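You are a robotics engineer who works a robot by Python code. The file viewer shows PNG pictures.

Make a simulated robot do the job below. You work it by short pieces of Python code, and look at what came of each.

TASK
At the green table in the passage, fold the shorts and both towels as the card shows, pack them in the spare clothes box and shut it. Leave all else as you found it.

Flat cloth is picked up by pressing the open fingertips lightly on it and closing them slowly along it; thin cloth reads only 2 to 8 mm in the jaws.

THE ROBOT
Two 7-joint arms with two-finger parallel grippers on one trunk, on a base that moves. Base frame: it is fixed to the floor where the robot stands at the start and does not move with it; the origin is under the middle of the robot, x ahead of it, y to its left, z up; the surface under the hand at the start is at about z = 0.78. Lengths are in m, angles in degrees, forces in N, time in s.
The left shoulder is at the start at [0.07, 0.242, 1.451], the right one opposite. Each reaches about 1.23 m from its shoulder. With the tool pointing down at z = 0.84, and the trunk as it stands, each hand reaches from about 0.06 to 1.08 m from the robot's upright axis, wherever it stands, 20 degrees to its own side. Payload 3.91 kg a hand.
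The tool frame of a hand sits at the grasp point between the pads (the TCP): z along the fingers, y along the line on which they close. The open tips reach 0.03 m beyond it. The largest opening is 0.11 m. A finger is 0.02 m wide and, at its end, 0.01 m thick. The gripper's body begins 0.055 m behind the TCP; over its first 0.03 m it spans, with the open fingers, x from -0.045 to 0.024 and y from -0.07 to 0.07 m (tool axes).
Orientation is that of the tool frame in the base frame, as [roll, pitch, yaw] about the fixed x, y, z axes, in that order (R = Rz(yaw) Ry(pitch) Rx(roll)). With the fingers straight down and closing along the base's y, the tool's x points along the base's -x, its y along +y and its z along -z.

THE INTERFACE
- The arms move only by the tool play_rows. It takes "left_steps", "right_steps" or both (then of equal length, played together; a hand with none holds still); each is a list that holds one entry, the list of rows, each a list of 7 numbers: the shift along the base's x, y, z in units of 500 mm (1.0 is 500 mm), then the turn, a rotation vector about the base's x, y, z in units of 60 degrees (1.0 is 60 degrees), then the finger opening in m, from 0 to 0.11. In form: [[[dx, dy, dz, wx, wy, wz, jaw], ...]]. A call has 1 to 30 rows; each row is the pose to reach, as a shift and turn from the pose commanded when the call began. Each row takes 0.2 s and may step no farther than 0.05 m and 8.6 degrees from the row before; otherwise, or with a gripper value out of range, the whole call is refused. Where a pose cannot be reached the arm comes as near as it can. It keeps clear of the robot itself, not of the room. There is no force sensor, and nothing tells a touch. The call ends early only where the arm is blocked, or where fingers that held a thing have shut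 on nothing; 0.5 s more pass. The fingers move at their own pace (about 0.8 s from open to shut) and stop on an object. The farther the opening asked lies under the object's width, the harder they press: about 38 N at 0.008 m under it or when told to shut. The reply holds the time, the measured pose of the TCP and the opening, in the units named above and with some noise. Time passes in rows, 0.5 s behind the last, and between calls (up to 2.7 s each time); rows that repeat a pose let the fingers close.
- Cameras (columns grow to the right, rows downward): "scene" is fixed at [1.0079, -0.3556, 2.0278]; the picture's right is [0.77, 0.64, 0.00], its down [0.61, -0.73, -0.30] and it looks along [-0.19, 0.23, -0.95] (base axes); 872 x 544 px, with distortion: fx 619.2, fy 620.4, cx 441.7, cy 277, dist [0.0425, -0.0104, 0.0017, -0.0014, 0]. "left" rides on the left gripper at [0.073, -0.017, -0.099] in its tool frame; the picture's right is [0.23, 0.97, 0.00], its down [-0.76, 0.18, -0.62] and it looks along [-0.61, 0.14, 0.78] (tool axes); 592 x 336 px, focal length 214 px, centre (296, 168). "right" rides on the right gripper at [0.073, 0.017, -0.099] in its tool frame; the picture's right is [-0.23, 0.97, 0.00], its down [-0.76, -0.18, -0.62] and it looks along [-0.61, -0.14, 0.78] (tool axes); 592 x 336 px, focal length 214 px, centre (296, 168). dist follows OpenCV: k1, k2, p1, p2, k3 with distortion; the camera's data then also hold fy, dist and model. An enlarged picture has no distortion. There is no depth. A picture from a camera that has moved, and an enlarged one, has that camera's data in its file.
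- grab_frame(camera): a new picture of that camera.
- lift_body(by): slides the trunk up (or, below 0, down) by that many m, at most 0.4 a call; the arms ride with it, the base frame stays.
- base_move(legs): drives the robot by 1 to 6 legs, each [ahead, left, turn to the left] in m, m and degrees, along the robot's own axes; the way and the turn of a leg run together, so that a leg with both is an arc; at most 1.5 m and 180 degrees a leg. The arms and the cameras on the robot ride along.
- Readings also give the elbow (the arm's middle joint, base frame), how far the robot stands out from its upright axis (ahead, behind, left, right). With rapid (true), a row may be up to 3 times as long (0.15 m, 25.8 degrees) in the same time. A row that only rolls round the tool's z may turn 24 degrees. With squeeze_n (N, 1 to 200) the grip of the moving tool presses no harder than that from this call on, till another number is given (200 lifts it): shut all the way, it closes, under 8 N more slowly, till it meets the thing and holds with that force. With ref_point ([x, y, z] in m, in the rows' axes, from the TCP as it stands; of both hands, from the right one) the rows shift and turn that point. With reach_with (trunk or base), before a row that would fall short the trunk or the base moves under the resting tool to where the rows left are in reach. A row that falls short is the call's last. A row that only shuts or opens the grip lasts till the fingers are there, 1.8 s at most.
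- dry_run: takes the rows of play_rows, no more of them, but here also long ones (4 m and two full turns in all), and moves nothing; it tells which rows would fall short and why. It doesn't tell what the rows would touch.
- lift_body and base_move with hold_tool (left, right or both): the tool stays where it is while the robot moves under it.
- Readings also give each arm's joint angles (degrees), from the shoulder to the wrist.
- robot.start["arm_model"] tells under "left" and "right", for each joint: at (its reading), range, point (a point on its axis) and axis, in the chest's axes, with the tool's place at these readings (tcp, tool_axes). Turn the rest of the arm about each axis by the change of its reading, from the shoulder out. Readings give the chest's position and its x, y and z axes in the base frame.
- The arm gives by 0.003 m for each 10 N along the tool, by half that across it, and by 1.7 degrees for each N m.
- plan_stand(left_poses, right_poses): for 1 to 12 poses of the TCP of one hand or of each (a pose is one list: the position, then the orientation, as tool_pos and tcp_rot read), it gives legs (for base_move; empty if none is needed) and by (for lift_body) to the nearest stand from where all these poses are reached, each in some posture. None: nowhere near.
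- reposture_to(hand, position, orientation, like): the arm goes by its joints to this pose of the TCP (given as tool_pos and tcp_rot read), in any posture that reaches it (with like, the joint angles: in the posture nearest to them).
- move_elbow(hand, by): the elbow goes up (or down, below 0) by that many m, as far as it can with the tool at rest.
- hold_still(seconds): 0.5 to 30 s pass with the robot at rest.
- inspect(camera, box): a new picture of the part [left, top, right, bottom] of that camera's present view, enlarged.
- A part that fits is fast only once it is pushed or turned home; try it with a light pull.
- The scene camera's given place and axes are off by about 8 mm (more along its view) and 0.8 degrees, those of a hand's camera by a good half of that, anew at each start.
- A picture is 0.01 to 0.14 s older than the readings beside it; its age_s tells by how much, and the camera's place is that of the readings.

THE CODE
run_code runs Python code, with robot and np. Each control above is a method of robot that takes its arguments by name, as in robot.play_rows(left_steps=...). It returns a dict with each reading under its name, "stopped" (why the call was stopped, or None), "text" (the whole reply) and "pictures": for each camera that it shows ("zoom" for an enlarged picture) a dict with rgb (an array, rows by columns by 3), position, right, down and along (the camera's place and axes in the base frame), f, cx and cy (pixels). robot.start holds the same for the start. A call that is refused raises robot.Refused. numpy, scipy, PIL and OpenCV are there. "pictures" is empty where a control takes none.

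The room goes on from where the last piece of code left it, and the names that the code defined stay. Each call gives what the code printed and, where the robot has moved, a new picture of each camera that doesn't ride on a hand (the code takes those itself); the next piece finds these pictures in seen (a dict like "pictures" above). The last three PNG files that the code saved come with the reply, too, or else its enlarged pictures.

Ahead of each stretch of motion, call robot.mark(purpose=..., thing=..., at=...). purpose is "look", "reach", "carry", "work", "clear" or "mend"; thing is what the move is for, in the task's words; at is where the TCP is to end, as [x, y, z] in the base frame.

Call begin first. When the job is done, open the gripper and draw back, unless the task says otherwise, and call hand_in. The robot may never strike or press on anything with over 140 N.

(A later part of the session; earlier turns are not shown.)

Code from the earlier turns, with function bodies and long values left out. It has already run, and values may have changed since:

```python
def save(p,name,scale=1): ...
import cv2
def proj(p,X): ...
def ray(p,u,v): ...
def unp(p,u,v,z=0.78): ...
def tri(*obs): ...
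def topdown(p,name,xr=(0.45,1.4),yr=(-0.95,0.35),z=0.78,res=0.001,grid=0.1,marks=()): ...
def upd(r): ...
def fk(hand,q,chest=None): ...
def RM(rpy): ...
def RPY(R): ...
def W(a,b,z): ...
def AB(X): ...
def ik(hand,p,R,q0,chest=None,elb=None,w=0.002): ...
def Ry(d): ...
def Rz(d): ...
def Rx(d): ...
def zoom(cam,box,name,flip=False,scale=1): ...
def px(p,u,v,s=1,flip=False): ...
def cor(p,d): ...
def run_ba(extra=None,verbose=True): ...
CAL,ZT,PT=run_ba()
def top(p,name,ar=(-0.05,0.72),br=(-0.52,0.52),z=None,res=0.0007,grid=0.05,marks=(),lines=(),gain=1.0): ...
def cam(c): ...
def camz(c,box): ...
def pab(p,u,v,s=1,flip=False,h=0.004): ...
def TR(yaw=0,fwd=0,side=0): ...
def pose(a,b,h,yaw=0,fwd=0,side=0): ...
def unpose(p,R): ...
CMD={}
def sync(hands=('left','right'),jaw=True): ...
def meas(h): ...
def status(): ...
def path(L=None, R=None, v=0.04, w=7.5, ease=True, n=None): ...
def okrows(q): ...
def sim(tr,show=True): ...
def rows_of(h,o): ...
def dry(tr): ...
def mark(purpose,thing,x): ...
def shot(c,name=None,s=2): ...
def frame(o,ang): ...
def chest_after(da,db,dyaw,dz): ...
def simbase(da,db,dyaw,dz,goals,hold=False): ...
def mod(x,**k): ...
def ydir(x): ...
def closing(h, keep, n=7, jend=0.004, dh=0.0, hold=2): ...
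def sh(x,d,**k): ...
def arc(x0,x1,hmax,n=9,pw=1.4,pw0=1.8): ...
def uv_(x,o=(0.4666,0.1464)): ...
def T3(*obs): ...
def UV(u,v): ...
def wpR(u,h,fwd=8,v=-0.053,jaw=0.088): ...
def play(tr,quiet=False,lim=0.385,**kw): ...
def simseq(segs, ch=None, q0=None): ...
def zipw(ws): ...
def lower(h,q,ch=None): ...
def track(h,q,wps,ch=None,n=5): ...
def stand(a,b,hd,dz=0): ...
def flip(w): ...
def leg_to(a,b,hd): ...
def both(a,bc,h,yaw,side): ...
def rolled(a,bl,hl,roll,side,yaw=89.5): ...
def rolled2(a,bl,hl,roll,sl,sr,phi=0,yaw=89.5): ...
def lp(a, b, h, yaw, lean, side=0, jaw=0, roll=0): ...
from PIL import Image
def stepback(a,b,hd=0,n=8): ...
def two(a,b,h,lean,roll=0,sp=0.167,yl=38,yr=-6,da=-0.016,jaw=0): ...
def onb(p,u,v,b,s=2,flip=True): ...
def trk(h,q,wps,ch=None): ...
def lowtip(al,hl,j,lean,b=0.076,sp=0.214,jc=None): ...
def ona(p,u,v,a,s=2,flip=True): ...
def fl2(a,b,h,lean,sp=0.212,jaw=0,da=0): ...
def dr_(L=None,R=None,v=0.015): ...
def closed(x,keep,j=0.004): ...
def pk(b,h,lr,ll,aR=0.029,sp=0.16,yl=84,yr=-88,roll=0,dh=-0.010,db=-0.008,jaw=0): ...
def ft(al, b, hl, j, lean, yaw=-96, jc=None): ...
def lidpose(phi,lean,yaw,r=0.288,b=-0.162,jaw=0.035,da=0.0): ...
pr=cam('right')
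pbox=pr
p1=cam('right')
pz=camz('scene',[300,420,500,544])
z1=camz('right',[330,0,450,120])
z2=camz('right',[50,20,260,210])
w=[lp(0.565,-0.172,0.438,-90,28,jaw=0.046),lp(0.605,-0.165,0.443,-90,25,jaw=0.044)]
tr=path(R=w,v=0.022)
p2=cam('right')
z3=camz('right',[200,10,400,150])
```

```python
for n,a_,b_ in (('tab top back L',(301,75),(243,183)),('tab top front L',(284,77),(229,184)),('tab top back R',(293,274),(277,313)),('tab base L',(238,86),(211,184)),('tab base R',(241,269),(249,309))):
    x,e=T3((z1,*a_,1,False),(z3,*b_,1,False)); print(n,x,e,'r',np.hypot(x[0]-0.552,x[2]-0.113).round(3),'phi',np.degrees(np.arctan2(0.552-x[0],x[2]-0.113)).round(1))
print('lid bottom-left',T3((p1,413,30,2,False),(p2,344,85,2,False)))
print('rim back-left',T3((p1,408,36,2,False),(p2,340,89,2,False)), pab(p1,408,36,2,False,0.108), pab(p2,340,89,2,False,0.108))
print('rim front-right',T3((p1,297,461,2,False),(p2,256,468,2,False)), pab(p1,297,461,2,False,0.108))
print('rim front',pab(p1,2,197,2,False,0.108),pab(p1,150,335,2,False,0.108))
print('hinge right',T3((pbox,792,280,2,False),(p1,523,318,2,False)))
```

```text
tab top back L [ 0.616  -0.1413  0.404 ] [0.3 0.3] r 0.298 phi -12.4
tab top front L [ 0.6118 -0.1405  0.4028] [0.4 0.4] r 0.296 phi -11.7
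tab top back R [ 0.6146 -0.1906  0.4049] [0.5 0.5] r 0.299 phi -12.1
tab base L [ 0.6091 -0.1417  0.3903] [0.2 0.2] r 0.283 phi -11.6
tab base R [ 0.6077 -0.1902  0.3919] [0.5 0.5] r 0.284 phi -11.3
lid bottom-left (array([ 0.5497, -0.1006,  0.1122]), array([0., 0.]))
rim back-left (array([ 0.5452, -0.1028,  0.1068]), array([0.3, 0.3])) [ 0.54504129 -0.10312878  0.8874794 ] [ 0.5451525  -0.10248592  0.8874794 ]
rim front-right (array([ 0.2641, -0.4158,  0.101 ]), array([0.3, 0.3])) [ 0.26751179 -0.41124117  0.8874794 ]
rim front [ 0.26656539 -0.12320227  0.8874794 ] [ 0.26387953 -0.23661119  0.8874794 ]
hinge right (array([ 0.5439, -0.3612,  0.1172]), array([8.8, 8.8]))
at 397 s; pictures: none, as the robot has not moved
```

```python
HG=np.array([0.551,0.110]); RT=0.3005
PH=[-12,0,15,30,50,70,90]
def cage(phi,**k):
    lean=k.get('lean',np.interp(phi,PH,[24,27,33,41,54,66,75])); j=k.get('j',np.interp(phi,PH,[0.028,0.025,0.022,0.02,0.018,0.018,0.018]))
    e=k.get('e',np.interp(phi,PH,[0.006,0.004,0.003,0.002,0.0,-0.001,-0.002])); d=k.get('d',np.interp(phi,PH,[0.015,0.016,0.017,0.017,0.017,0.015,0.010]))
    f,l=np.radians([phi,lean]); T=HG+RT*np.array([-np.sin(f),np.cos(f)])
    c=T+d*np.array([np.sin(l),-np.cos(l)])+e*np.array([-np.cos(l),-np.sin(l)])+np.array([0.0012,-0.0014])
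    return np.array(lp(c[0],-0.1655,c[1],-90,lean,jaw=j))
c0=cage(-12); print(c0.round(4))
t1=path(R=[mod(c0,da=-0.004,dh=0.022,jaw=0.038),c0],v=[0.018,0.01],ease=False)['right']
t2=np.array([cage(p) for p in (-11.5,-10,-8,-6,-4)])
sim({'right':np.vstack([t1,t2,[cage(p) for p in range(0,91,5)]])})
s0=camz('scene',[360,430,440,480])
play({'right':t1},quiet=True)
mark('work','lid of the spare clothes box',cage(90))
play({'right':t2})
p3=cam('right'); Image.fromarray(cv2.resize(p3['rgb'],None,fx=2,fy=2,interpolation=cv2.INTER_CUBIC)).save('r.png')
s1=camz('scene',[360,430,440,480]); Image.fromarray(np.vstack([s0['rgb'],s1['rgb']])).save('z.png')
```

```text
[  0.6153  -0.1655   0.3864 -90.      -0.      24.       0.028 ]
right 29 rows; err 0.0 elbow b -0.273 -0.223 z min 0.91 qmin [ -11.   -0.  -11.   67.  -20. -100.   97.] qmax [ 55.   5.  -7. 120.   4. -24. 110.] end elbow [-0.445 -0.236  0.913]
right 5 rows; err 0.0 elbow b -0.226 -0.222 z min 1.118 qmin [ 49.  -0.  -7.  67.   3. -99.  97.] qmax [ 53.   0.  -7.  76.   3. -96.  97.] end elbow [ 0.051 -0.226  1.118]
left tip [0.3827 0.0902 0.2207] ang [ 92.9  -1.5 -29.9] jaw 0.0389 err mm [-1.2 -0.2  1.7] elbow [-0.122  0.329  0.984] q [ 26  10 -28 102   7 -93 122]
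right tip [ 0.5747 -0.1659  0.3938] ang [-90.2  -0.   26. ] jaw 0.0248 err mm [-1.1 -0.4  1.5] elbow [ 0.044 -0.231  1.118] q [  48    0   -8   78    3 -100   98]
t 400.7 stopped None out [1.05, 0.27, 0.4, 0.31] trunk [-0.895, 0.045]
at 401 s; pictures: scene, r.png, z.png
```

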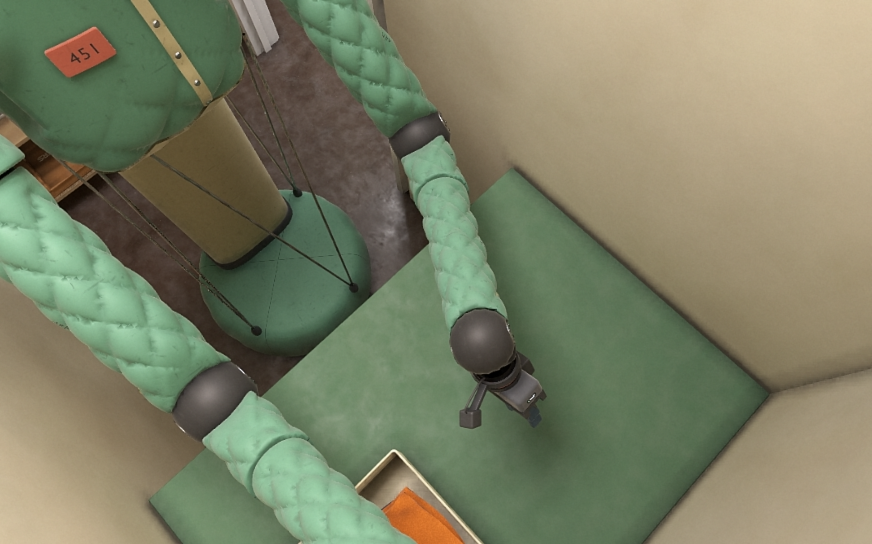

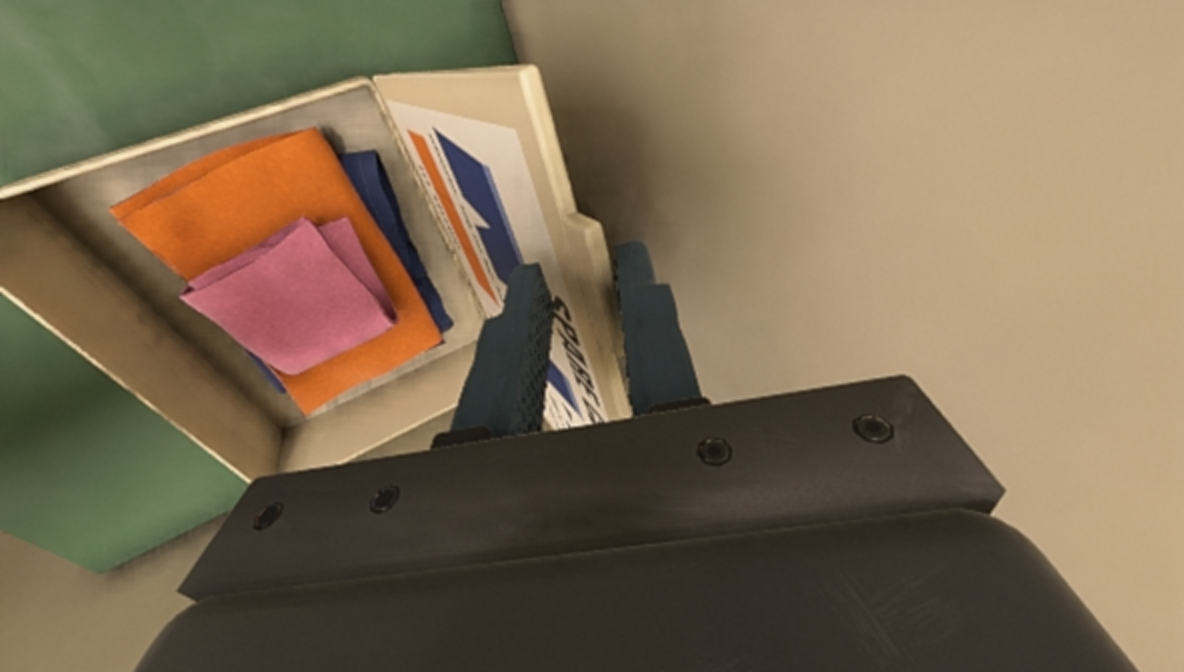

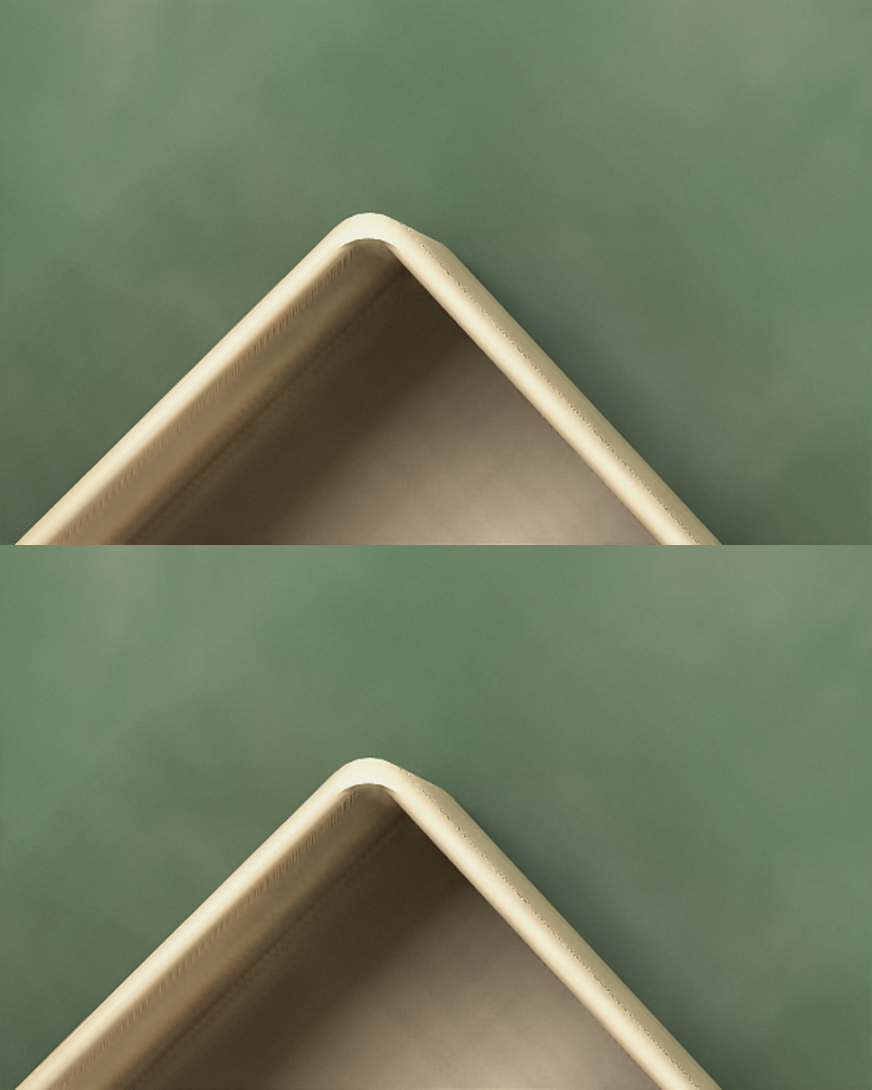

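```python
ph=[-2,1,4.5,8.5,13,18,23,28,33,38,43,48,53,58,63,68,72,75.5,78]
play({'right':np.array([cage(p) for p in ph])})
p4=cam('right'); Image.fromarray(cv2.resize(p4['rgb'],None,fx=2,fy=2,interpolation=cv2.INTER_CUBIC)).save('r.png')
s1=camz('scene',[300,420,500,544]); Image.fromarray(s1['rgb']).save('z.png')
```

```text
right 19 rows; err 0.0 elbow b -0.275 -0.23 z min 0.91 qmin [  -7.    1.  -11.   79.  -15. -100.   98.] qmax [ 48.   5.  -8. 120.   3. -40. 108.] end elbow [-0.413 -0.265  0.911]
left tip [0.3827 0.09   0.2205] ang [ 92.9  -1.5 -29.9] jaw 0.0389 err mm [-1.2 -0.4  1.5] elbow [-0.121  0.328  0.984] q [ 26  10 -28 101   7 -93 122]
right tip [ 0.2694 -0.1663  0.1694] ang [-90.   -0.1  69.4] jaw 0.019 err mm [-1.6 -0.8  1.5] elbow [-0.418 -0.272  0.91 ] q [ -7   5 -11 116 -15 -40 109]
t 405.0 stopped None out [0.87, 0.27, 0.4, 0.35] trunk [-0.895, 0.045]
at 405 s; pictures: scene, r.png, z.png
```

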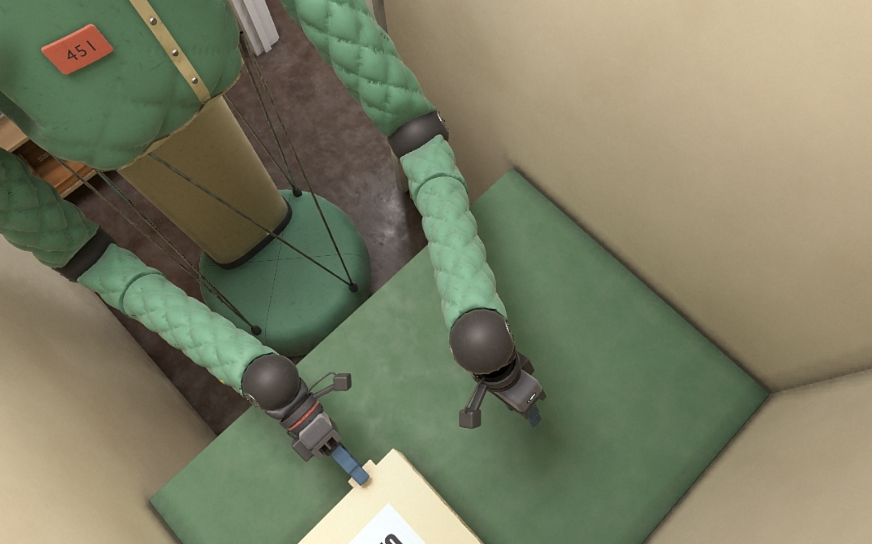

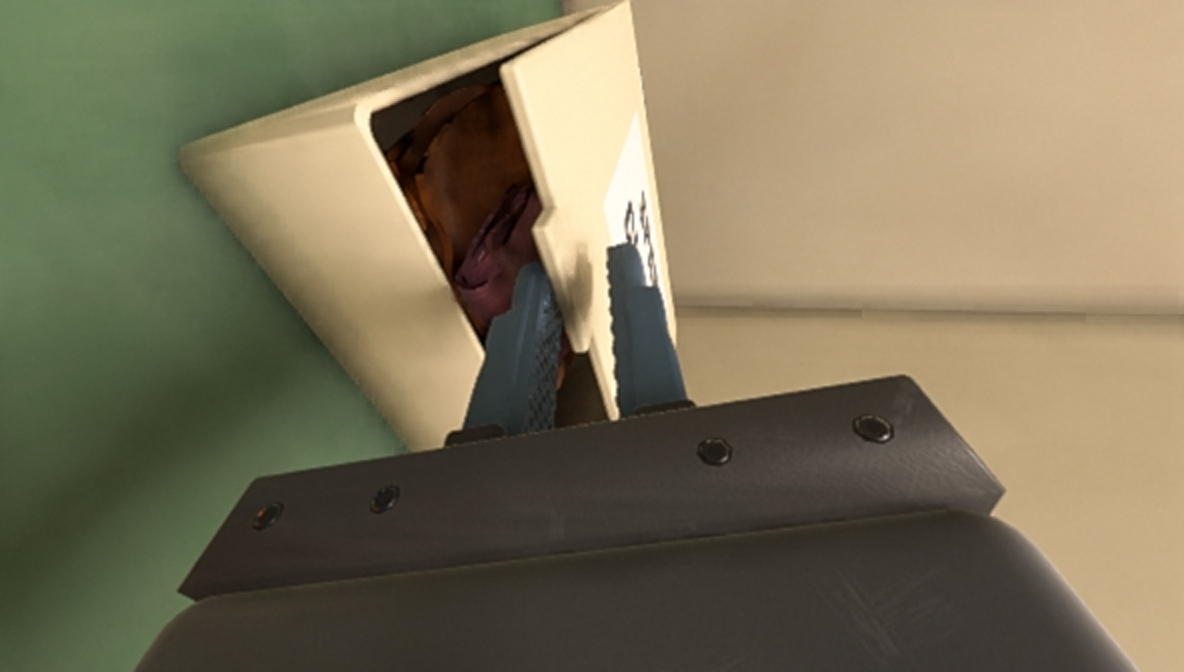

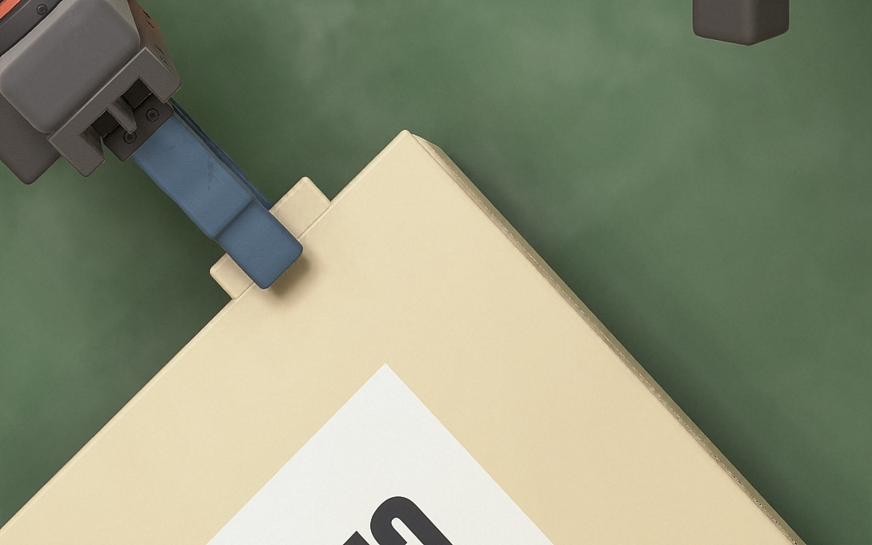

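```python
print(pab(p4,181,155,2,False,0.0),pab(p4,300,320,2,False,0.0),pab(p4,372,140,2,False,0.108),pab(p4,470,325,2,False,0.108))
print(T3((s1,306,177,1,False),(p4,534,229,2,False)))
ph=[80.5,83,85.5,87.5,89,90,90.5]
tr={'right':np.array([cage(p) for p in ph])}; print(tr['right'].round(4)[-3:])
play(tr)
p5=cam('right'); Image.fromarray(cv2.resize(p5['rgb'],None,fx=2,fy=2,interpolation=cv2.INTER_CUBIC)).save('r.png')
z5=camz('right',[200,0,380,220]); Image.fromarray(z5['rgb']).save('r2.png')
s1=camz('scene',[300,420,500,544]); Image.fromarray(s1['rgb']).save('z.png')
```

```text
[ 0.27010712 -0.10385818  0.7794794 ] [ 0.26491955 -0.18735645  0.7794794 ] [ 0.26835405 -0.11174712  0.8874794 ] [ 0.26917795 -0.18944104  0.8874794 ]
(array([ 0.2531, -0.1384,  0.1668]), array([0.5, 0.5]))
[[  0.2621  -0.1655   0.113  -90.       0.      74.55     0.018 ]
 [  0.2619  -0.1655   0.1079 -90.      -0.      75.       0.018 ]
 [  0.2619  -0.1655   0.1053 -90.      -0.      75.       0.018 ]]
right 7 rows; err 0.0 elbow b -0.266 -0.242 z min 0.911 qmin [-10.   2. -10. 108. -21. -37. 110.] qmax [ -8.   4.  -8. 114. -16. -24. 112.] end elbow [-0.444 -0.242  0.912]
left tip [0.3828 0.0902 0.2205] ang [ 92.9  -1.5 -29.9] jaw 0.0389 err mm [-1.1 -0.2  1.5] elbow [-0.12   0.328  0.985] q [ 26  10 -28 101   7 -93 122]
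right tip [ 0.2611 -0.1658  0.1097] ang [-89.9   0.1  75.4] jaw 0.0197 err mm [-0.8 -0.3  4.3] elbow [-0.451 -0.242  0.912] q [-11   1  -8 109 -21 -24 111]
t 406.8 stopped None out [0.87, 0.27, 0.4, 0.32] trunk [-0.895, 0.045]
at 407 s; pictures: scene, r.png, r2.png, z.png
```

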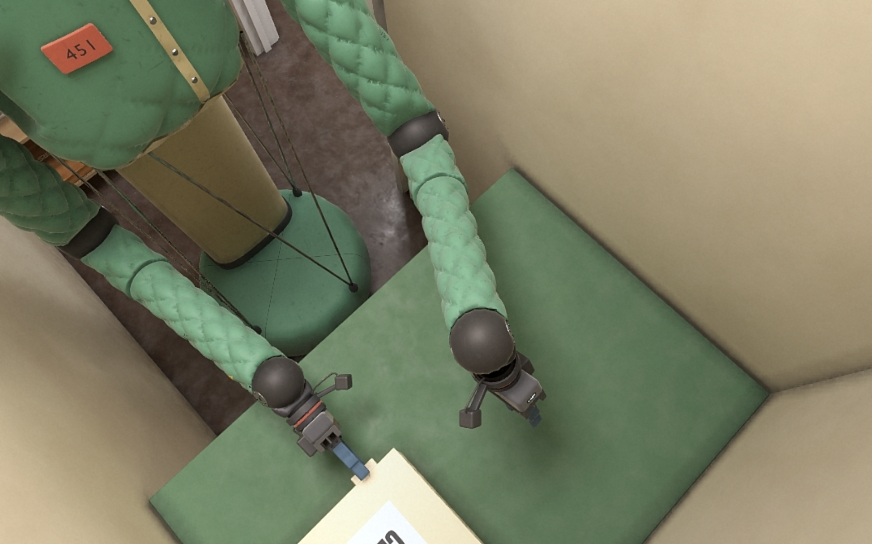

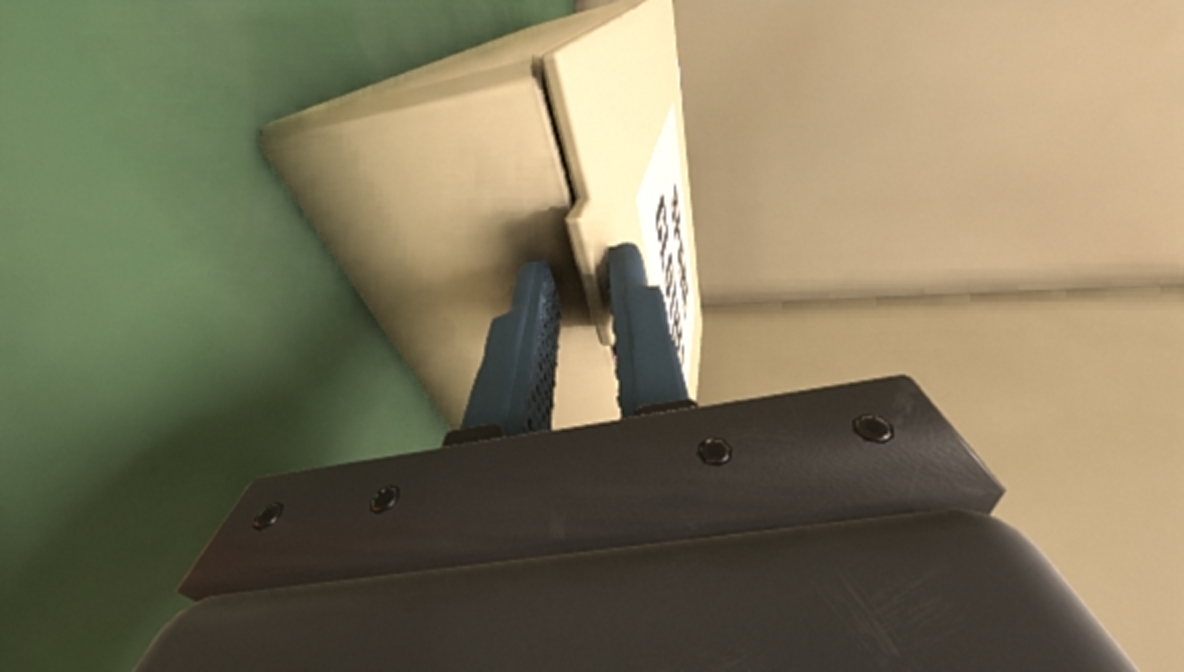

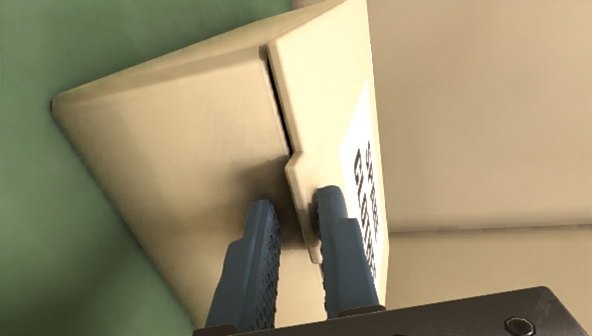

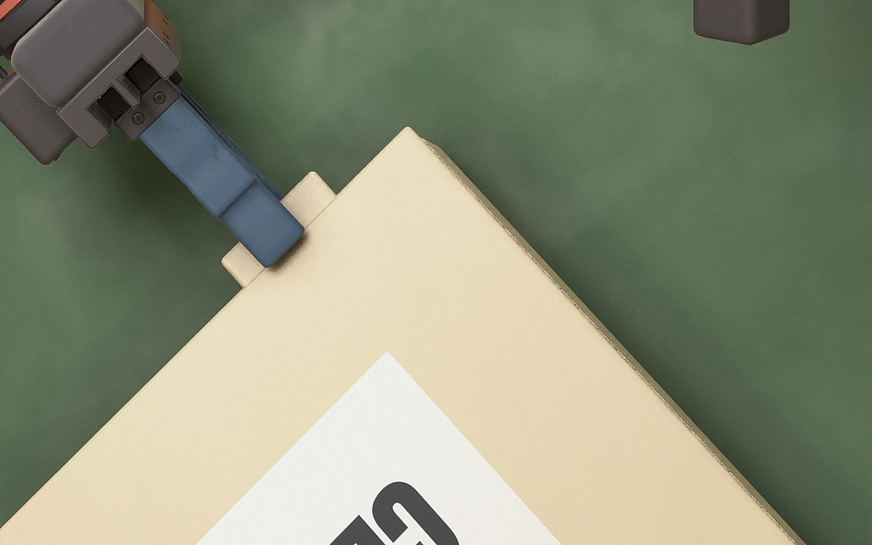

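```python
za=camz('right',[240,0,350,62]); Image.fromarray(cv2.resize(za['rgb'],None,fx=2,fy=2,interpolation=cv2.INTER_CUBIC)).save('r.png')
zb=camz('right',[240,85,350,180]); Image.fromarray(cv2.resize(zb['rgb'],None,fx=2,fy=2,interpolation=cv2.INTER_CUBIC)).save('r2.png')
print('tab corner',T3((s1,314,171,1,False),(p5,569,218,2,False)))
print('lid corner',T3((s1,408,127,1,False),(p5,548,54,2,False)))
print(AB(p5['position'])-[0,0,ZT])
```

```text
tab corner (array([ 0.2486, -0.1379,  0.1149]), array([0.1, 0.1]))
lid corner (array([ 0.2625, -0.1001,  0.1156]), array([0.6, 0.6]))
[ 0.14153069 -0.0918271   0.15982107]
at 407 s; pictures: r.png, r2.png
```

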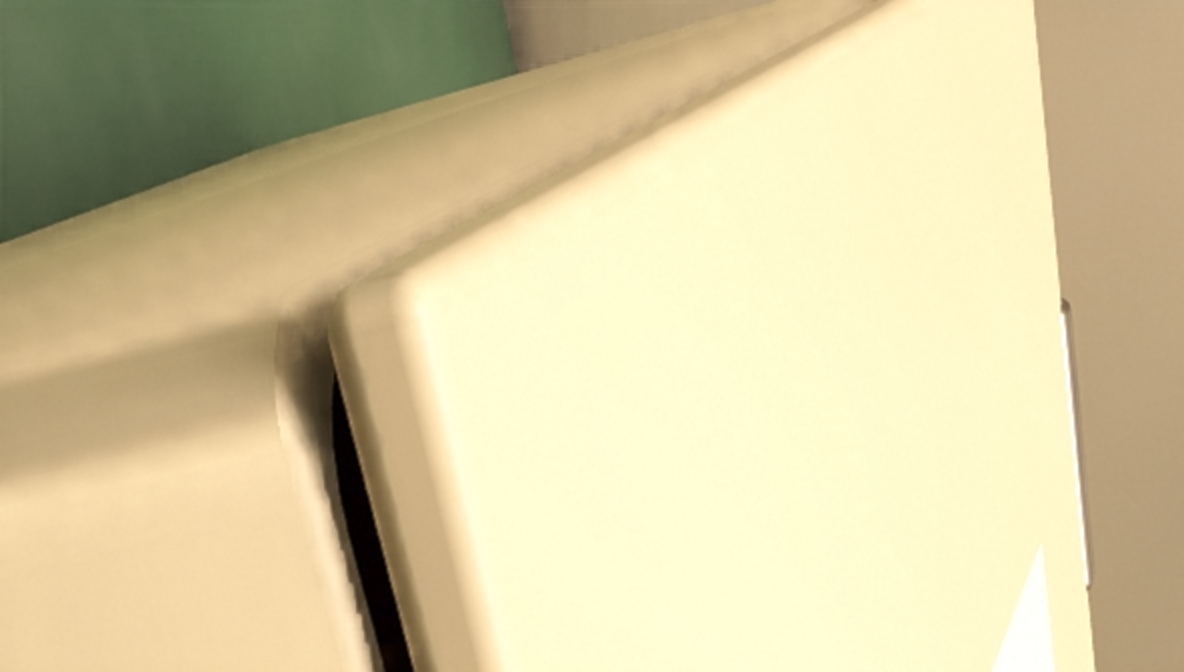

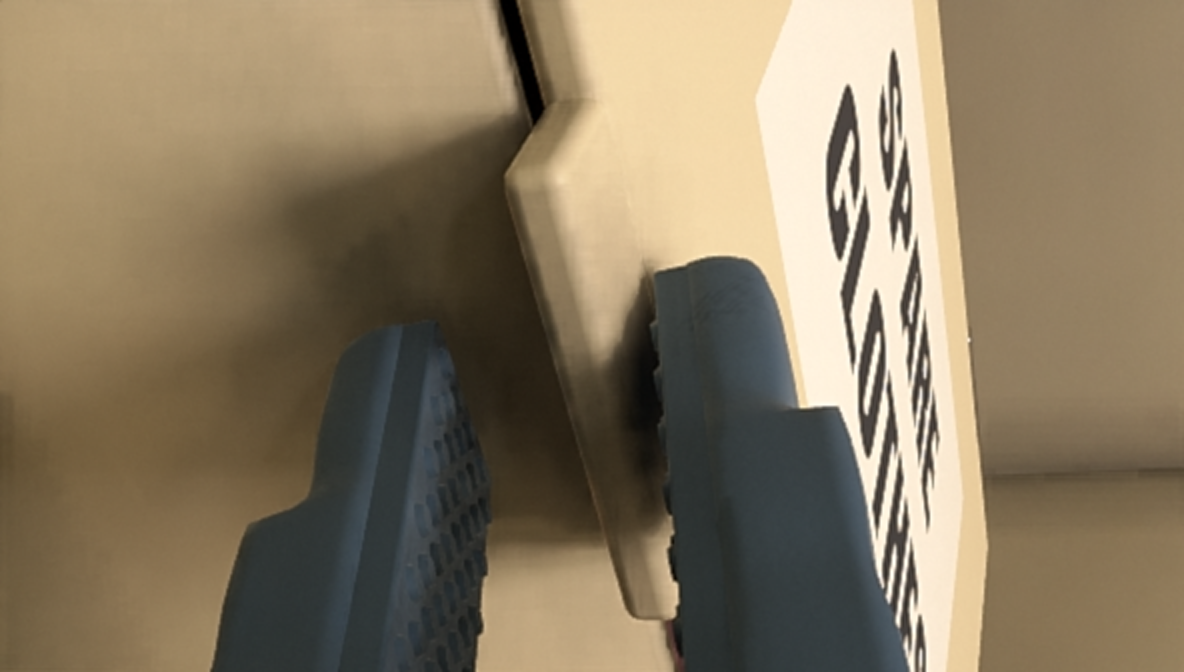

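```python
x=CMD['right'].copy()
play({'right':np.array([mod(x,dh=-0.002,da=0.0003),mod(x,dh=-0.004,da=0.0006),mod(x,dh=-0.0055,da=0.0008)])})
p6=cam('right')
za2=camz('right',[240,0,350,62]); Image.fromarray(cv2.resize(np.vstack([za['rgb'],za2['rgb']]),None,fx=1.6,fy=1.6,interpolation=cv2.INTER_CUBIC)).save('r.png')
Image.fromarray(cv2.resize(p6['rgb'],None,fx=2,fy=2,interpolation=cv2.INTER_CUBIC)).save('r2.png')
s2=camz('scene',[300,420,500,544]); Image.fromarray(s2['rgb']).save('z.png')
```

```text
right 3 rows; err 0.0 elbow b -0.241 -0.24 z min 0.913 qmin [-10.   1.  -8. 107. -21. -24. 112.] qmax [-10.   1.  -8. 108. -21. -24. 112.] end elbow [-0.444 -0.24   0.913]
left tip [0.3822 0.0907 0.2206] ang [ 92.9  -1.5 -29.9] jaw 0.0389 err mm [-1.6  0.2  1.6] elbow [-0.12   0.328  0.985] q [ 26  10 -28 101   7 -93 122]
right tip [ 0.2612 -0.1658  0.108 ] ang [-89.9   0.1  76.3] jaw 0.0199 err mm [-1.5 -0.3  8.2] elbow [-0.452 -0.238  0.913] q [-11   1  -8 109 -22 -23 111]
t 408.1 stopped None out [0.86, 0.27, 0.4, 0.31] trunk [-0.895, 0.045]
at 408 s; pictures: scene, r.png, r2.png, z.png
```

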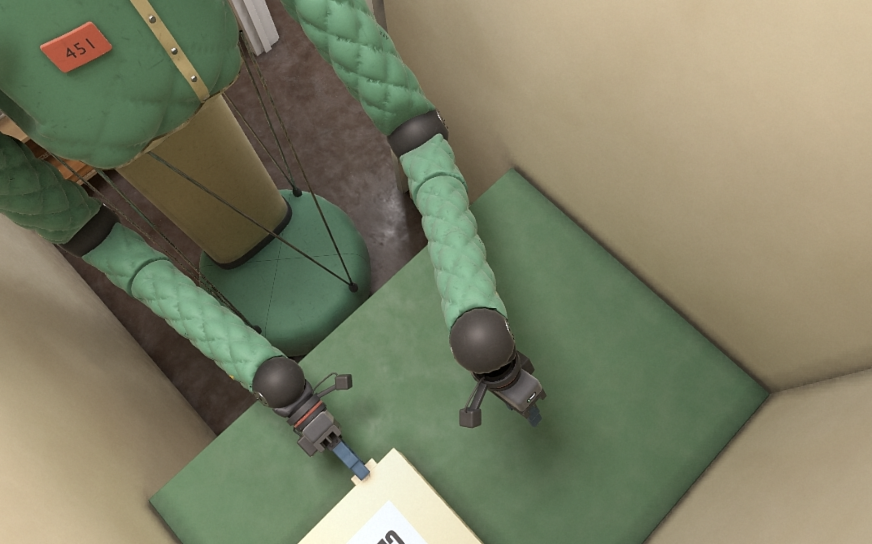

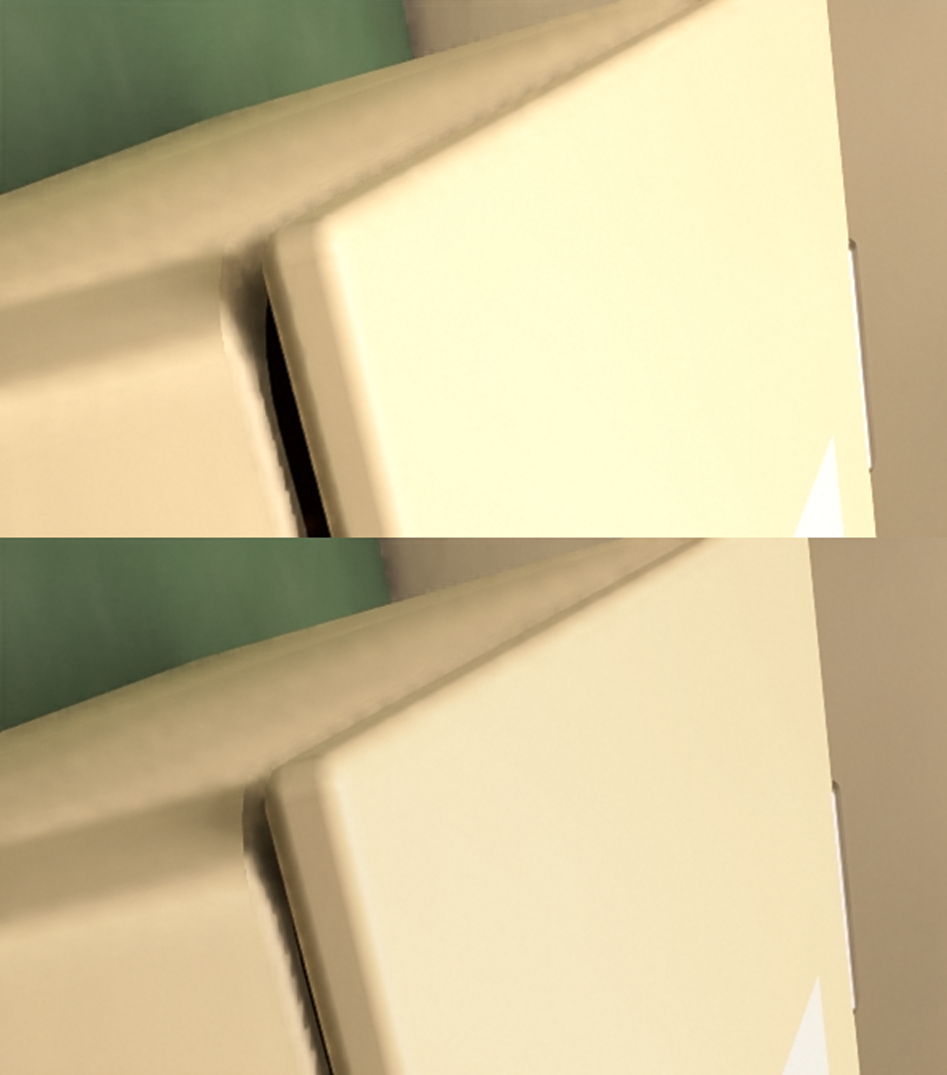

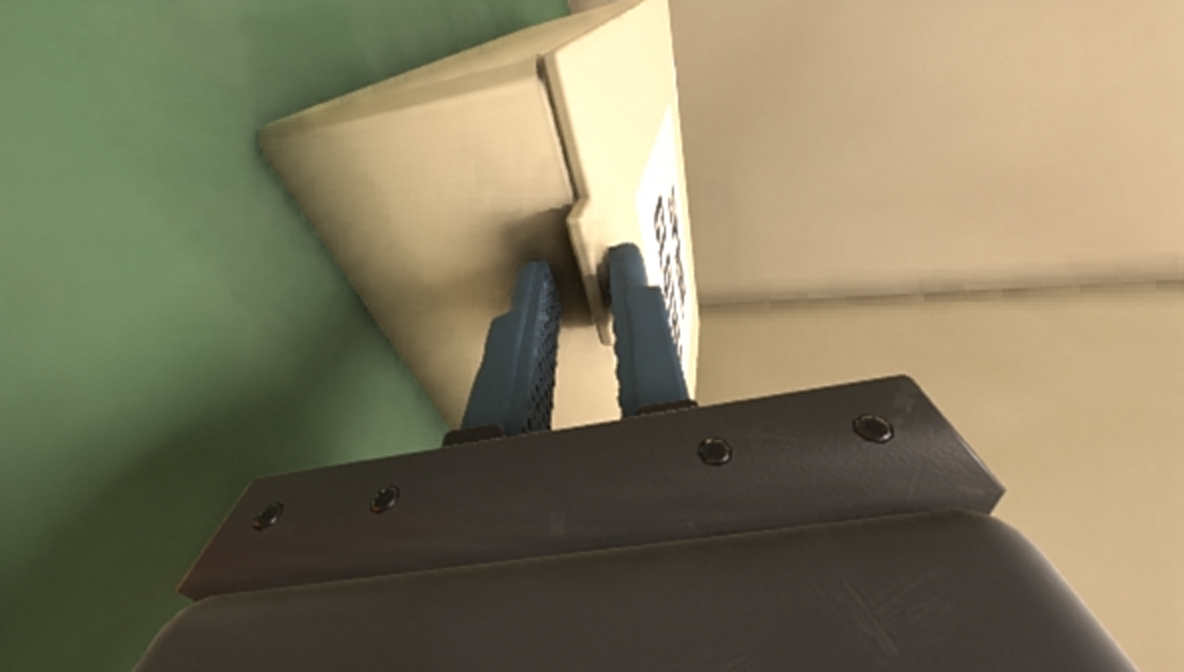

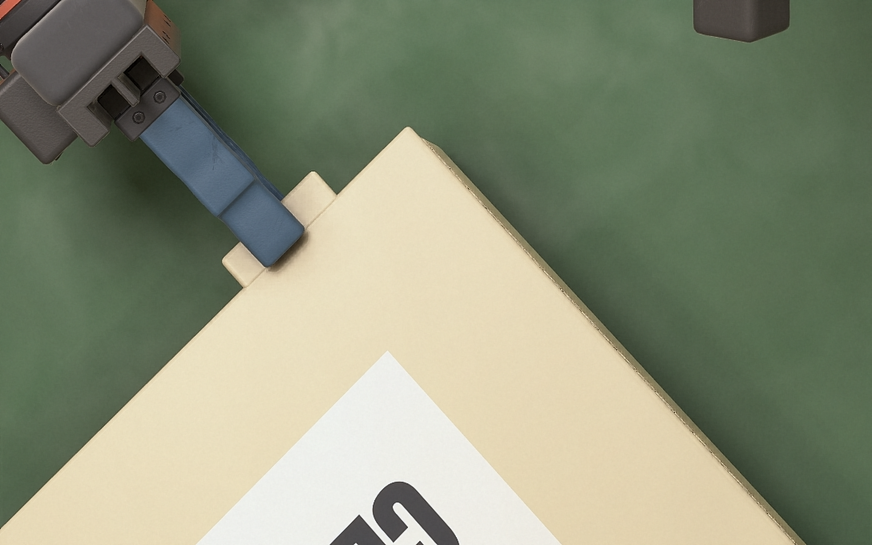

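```python
x=CMD['right'].copy()
play({'right':np.array([mod(x,dh=-0.0018,da=0.0002),mod(x,dh=-0.0033,da=0.0004)])})
za3=camz('right',[240,0,350,62])
x=CMD['right'].copy()
mark('clear','lid of the spare clothes box',lp(0.235,-0.166,0.112,-90,74))
play({'right':np.array([mod(x,h=0.103,da=-0.0008),mod(x,h=0.1095,da=-0.0015,jaw=0.024),mod(x,h=0.111,a=0.252,jaw=0.032),mod(x,h=0.113,a=0.235,jaw=0.04)])})
p7=cam('right')
za4=camz('right',[240,0,350,62]); Image.fromarray(cv2.resize(np.vstack([za3['rgb'],za4['rgb']]),None,fx=1.6,fy=1.6,interpolation=cv2.INTER_CUBIC)).save('r.png')
Image.fromarray(cv2.resize(p7['rgb'],None,fx=2,fy=2,interpolation=cv2.INTER_CUBIC)).save('r2.png')
s3=camz('scene',[300,420,500,544]); Image.fromarray(s3['rgb']).save('z.png')
```

```text
right 2 rows; err 0.0 elbow b -0.239 -0.238 z min 0.912 qmin [-10.   1.  -8. 107. -21. -23. 112.] qmax [-10.   1.  -8. 107. -21. -23. 112.] end elbow [-0.444 -0.238  0.912]
left tip [0.3818 0.0908 0.221 ] ang [ 92.9  -1.5 -29.9] jaw 0.0389 err mm [-2.1  0.3  2. ] elbow [-0.12   0.328  0.985] q [ 26  10 -28 101   7 -93 122]
right tip [ 0.2611 -0.1659  0.1077] ang [-89.9   0.1  76.6] jaw 0.0206 err mm [-2.  -0.4 11.1] elbow [-0.452 -0.237  0.913] q [-11   1  -8 108 -22 -22 111]
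t 408.7 stopped None out [0.86, 0.27, 0.4, 0.31] trunk [-0.895, 0.045]
right 4 rows; err 0.0 elbow b -0.242 -0.24 z min 0.913 qmin [-13.   1.  -8. 107. -21. -25. 111.] qmax [-10.   2.  -8. 111. -20. -24. 111.] end elbow [-0.471 -0.242  0.916]
left tip [0.3822 0.0905 0.221 ] ang [ 92.9  -1.5 -29.9] jaw 0.0389 err mm [-1.6  0.   2. ] elbow [-0.12   0.328  0.985] q [ 26  10 -28 101   7 -93 122]
right tip [ 0.2331 -0.1662  0.1155] ang [-89.9  -0.3  74.9] jaw 0.0405 err mm [-1.9 -0.7  2.5] elbow [-0.477 -0.245  0.916] q [-14   2  -9 113 -21 -25 111]
t 410.0 stopped None out [0.86, 0.27, 0.4, 0.32] trunk [-0.895, 0.045]
at 410 s; pictures: scene, r.png, r2.png, z.png
```

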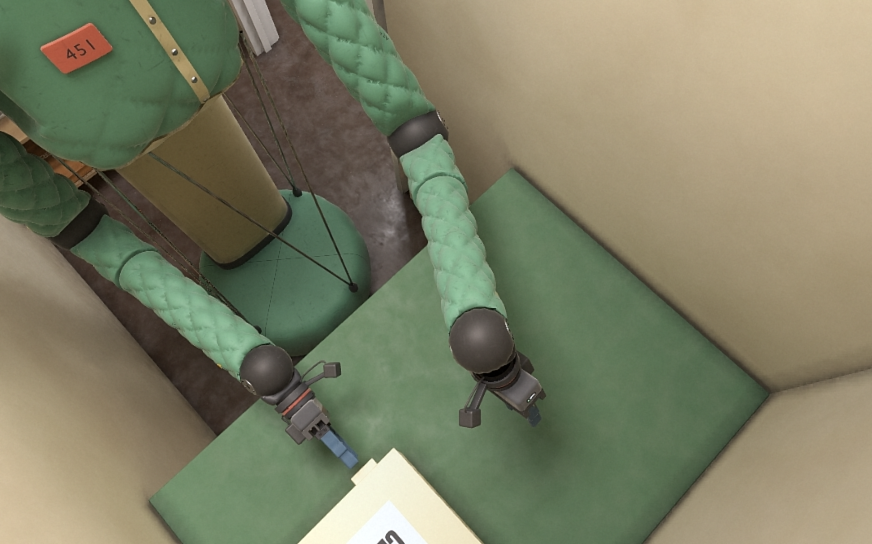

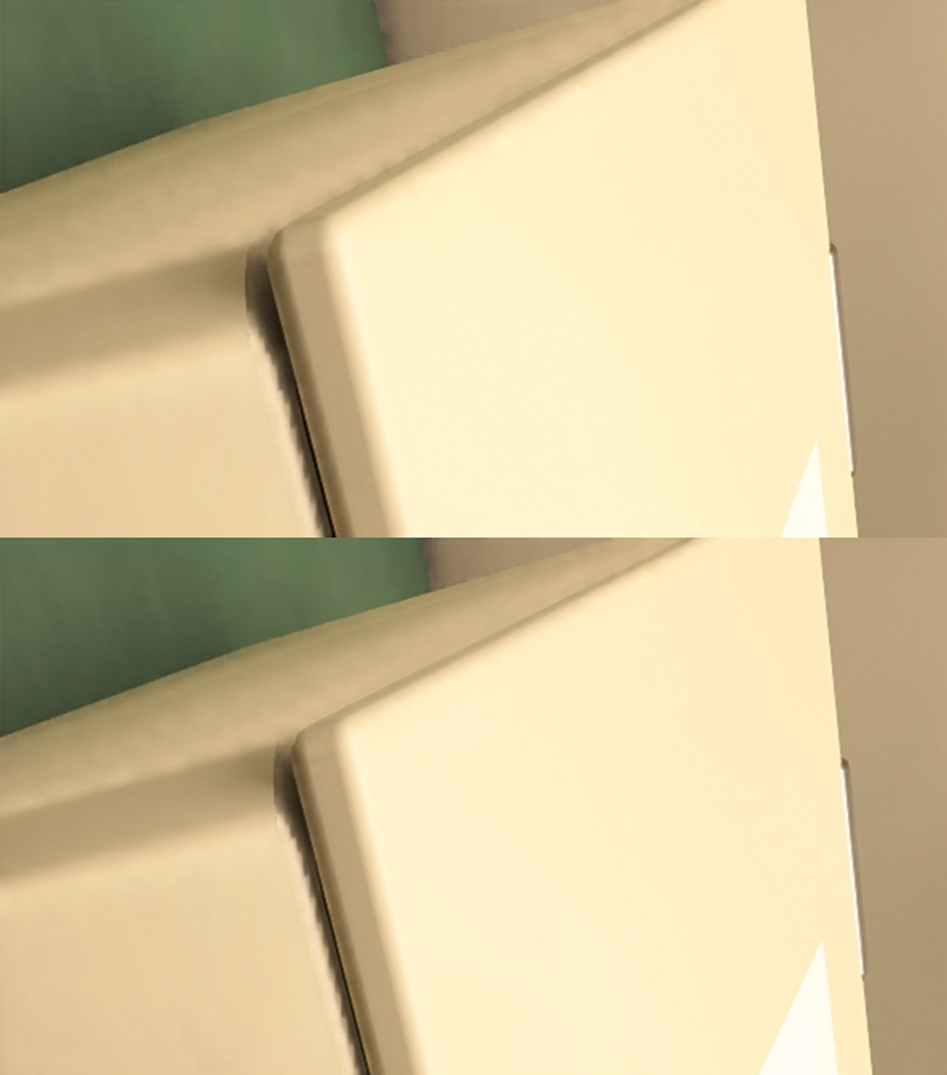

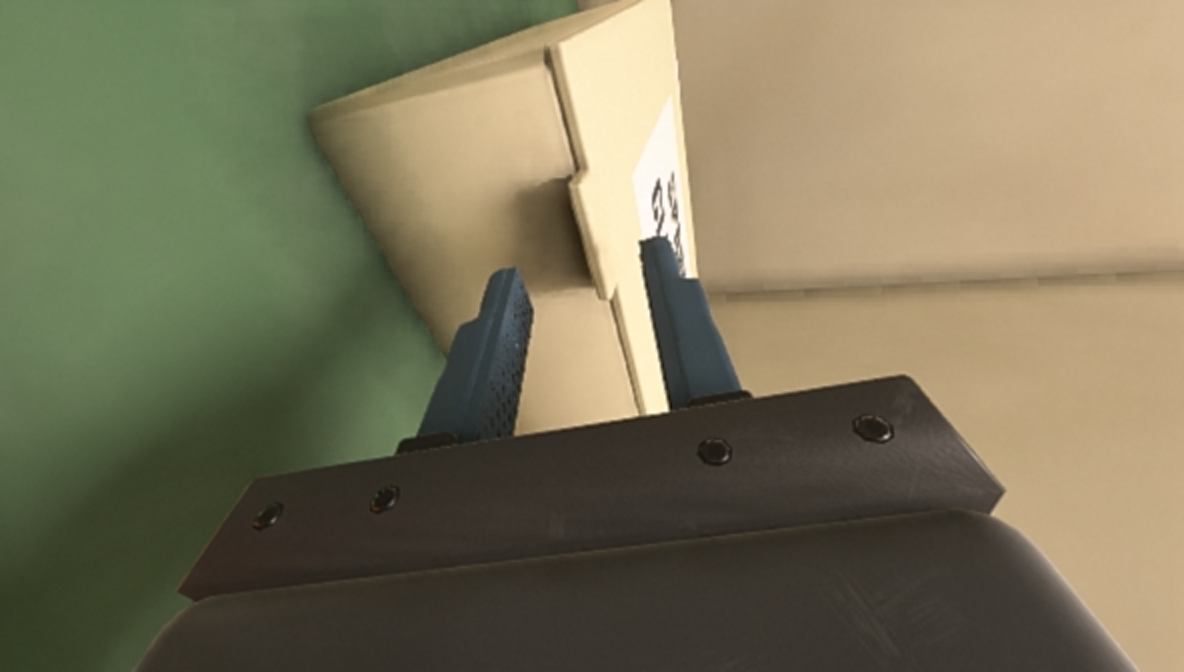

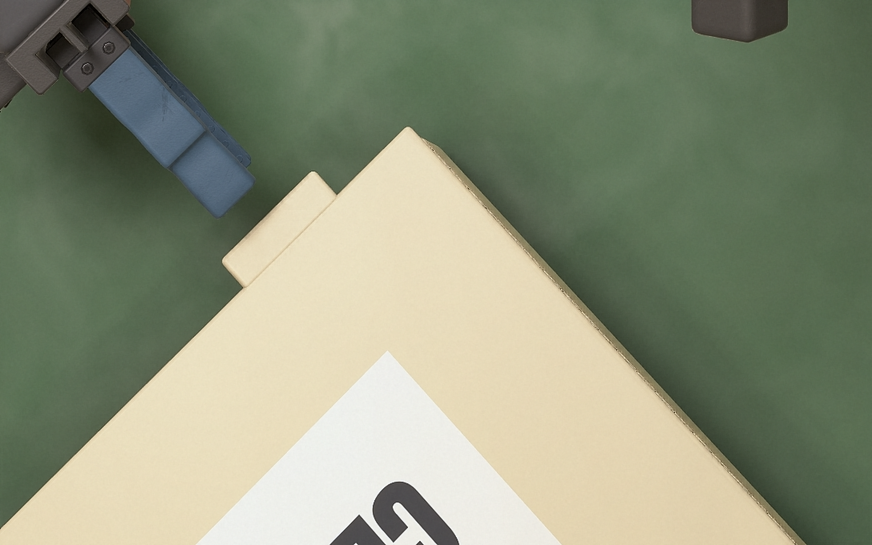

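```python
wr=[lp(0.195,-0.172,0.145,-90,66,jaw=0.06),lp(0.15,-0.185,0.215,-90,54,jaw=0.08)]
e=np.array(lp(0.32,0.078,0.24,93,36,jaw=0.08)); s=CMD['left']
tr=path(L=[s+(e-s)*0.4,e],R=wr,v=0.025)
mark('clear','spare clothes box',wr[-1])
play(tr)
p8=cam('right'); Image.fromarray(cv2.resize(p8['rgb'],None,fx=2,fy=2,interpolation=cv2.INTER_CUBIC)).save('r.png')
z8=camz('right',[170,0,400,200]); Image.fromarray(cv2.resize(z8['rgb'],None,fx=2,fy=2,interpolation=cv2.INTER_CUBIC)).save('r2.png')
```

```text
left 7 rows; err 0.0 elbow b 0.329 0.341 z min 0.963 qmin [ 21.  10. -30. 100.   2. -92. 122.] qmax [ 26.  11. -28. 110.   6. -92. 125.] end elbow [-0.164  0.341  0.963]
right 7 rows; err 0.0 elbow b -0.302 -0.252 z min 0.917 qmin [-15.   3. -11. 113. -19. -66. 105.] qmax [-13.   8.  -9. 133.  -7. -28. 111.] end elbow [-0.47  -0.302  0.92 ]
arm-arm min 0.319
left tip [0.319  0.0763 0.2418] ang [ 92.2  -1.8 -35.8] jaw 0.0801 err mm [-1.  -1.7  1.8] elbow [-0.168  0.338  0.962] q [ 21  11 -30 112   2 -93 124]
right tip [ 0.1482 -0.1855  0.2168] ang [-90.   -0.1  54.1] jaw 0.0785 err mm [-1.8 -0.5  1.8] elbow [-0.475 -0.306  0.92 ] q [-14   8 -11 134  -8 -66 105]
t 412.5 stopped None out [0.82, 0.27, 0.41, 0.39] trunk [-0.895, 0.045]
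at 413 s; pictures: scene, r.png, r2.png
```

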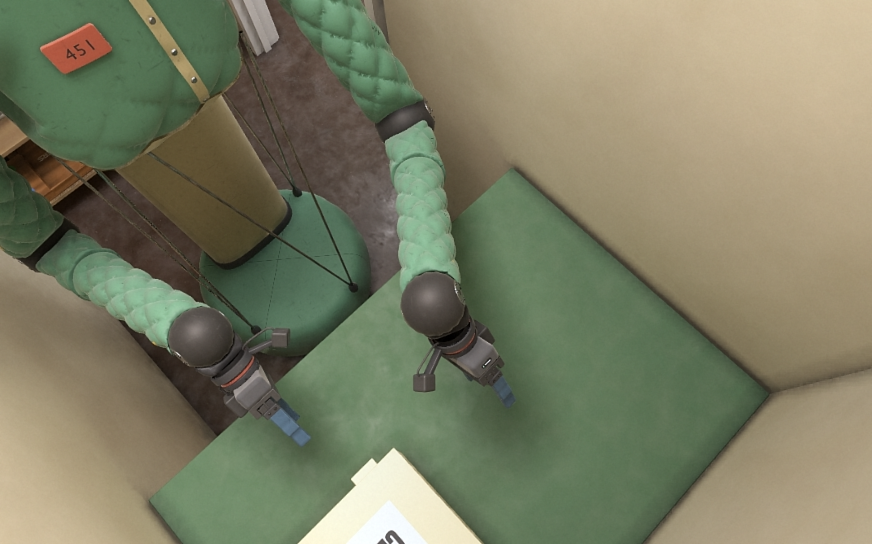

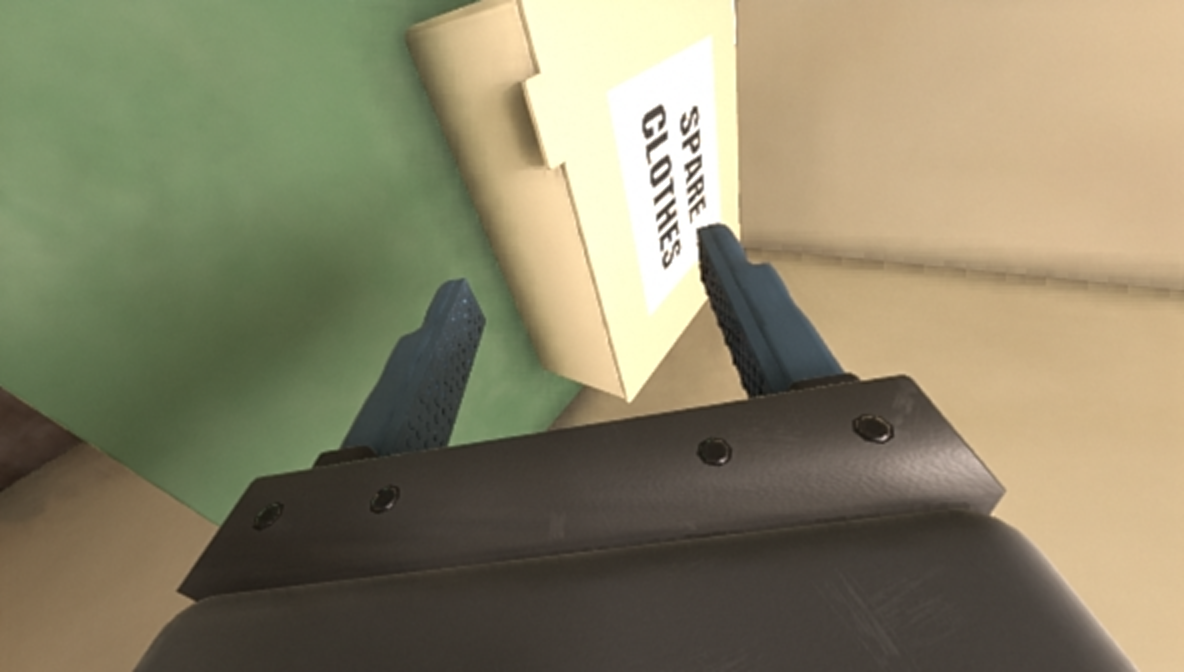

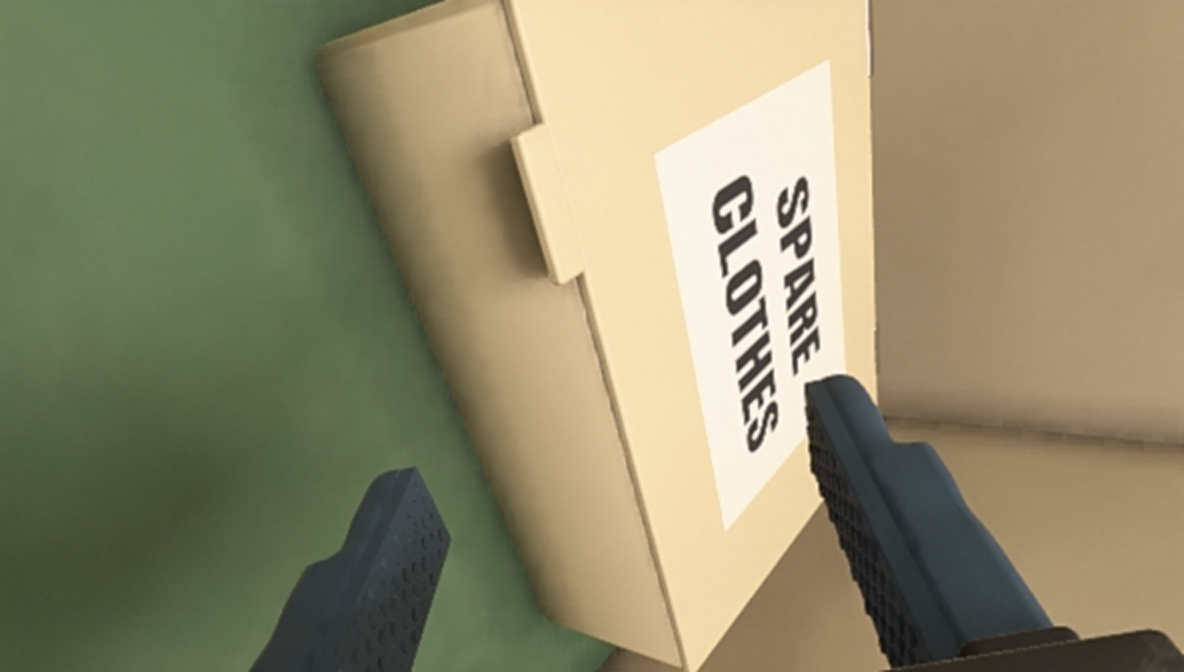

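Request:
hand_in()

```text
Handed in.
```

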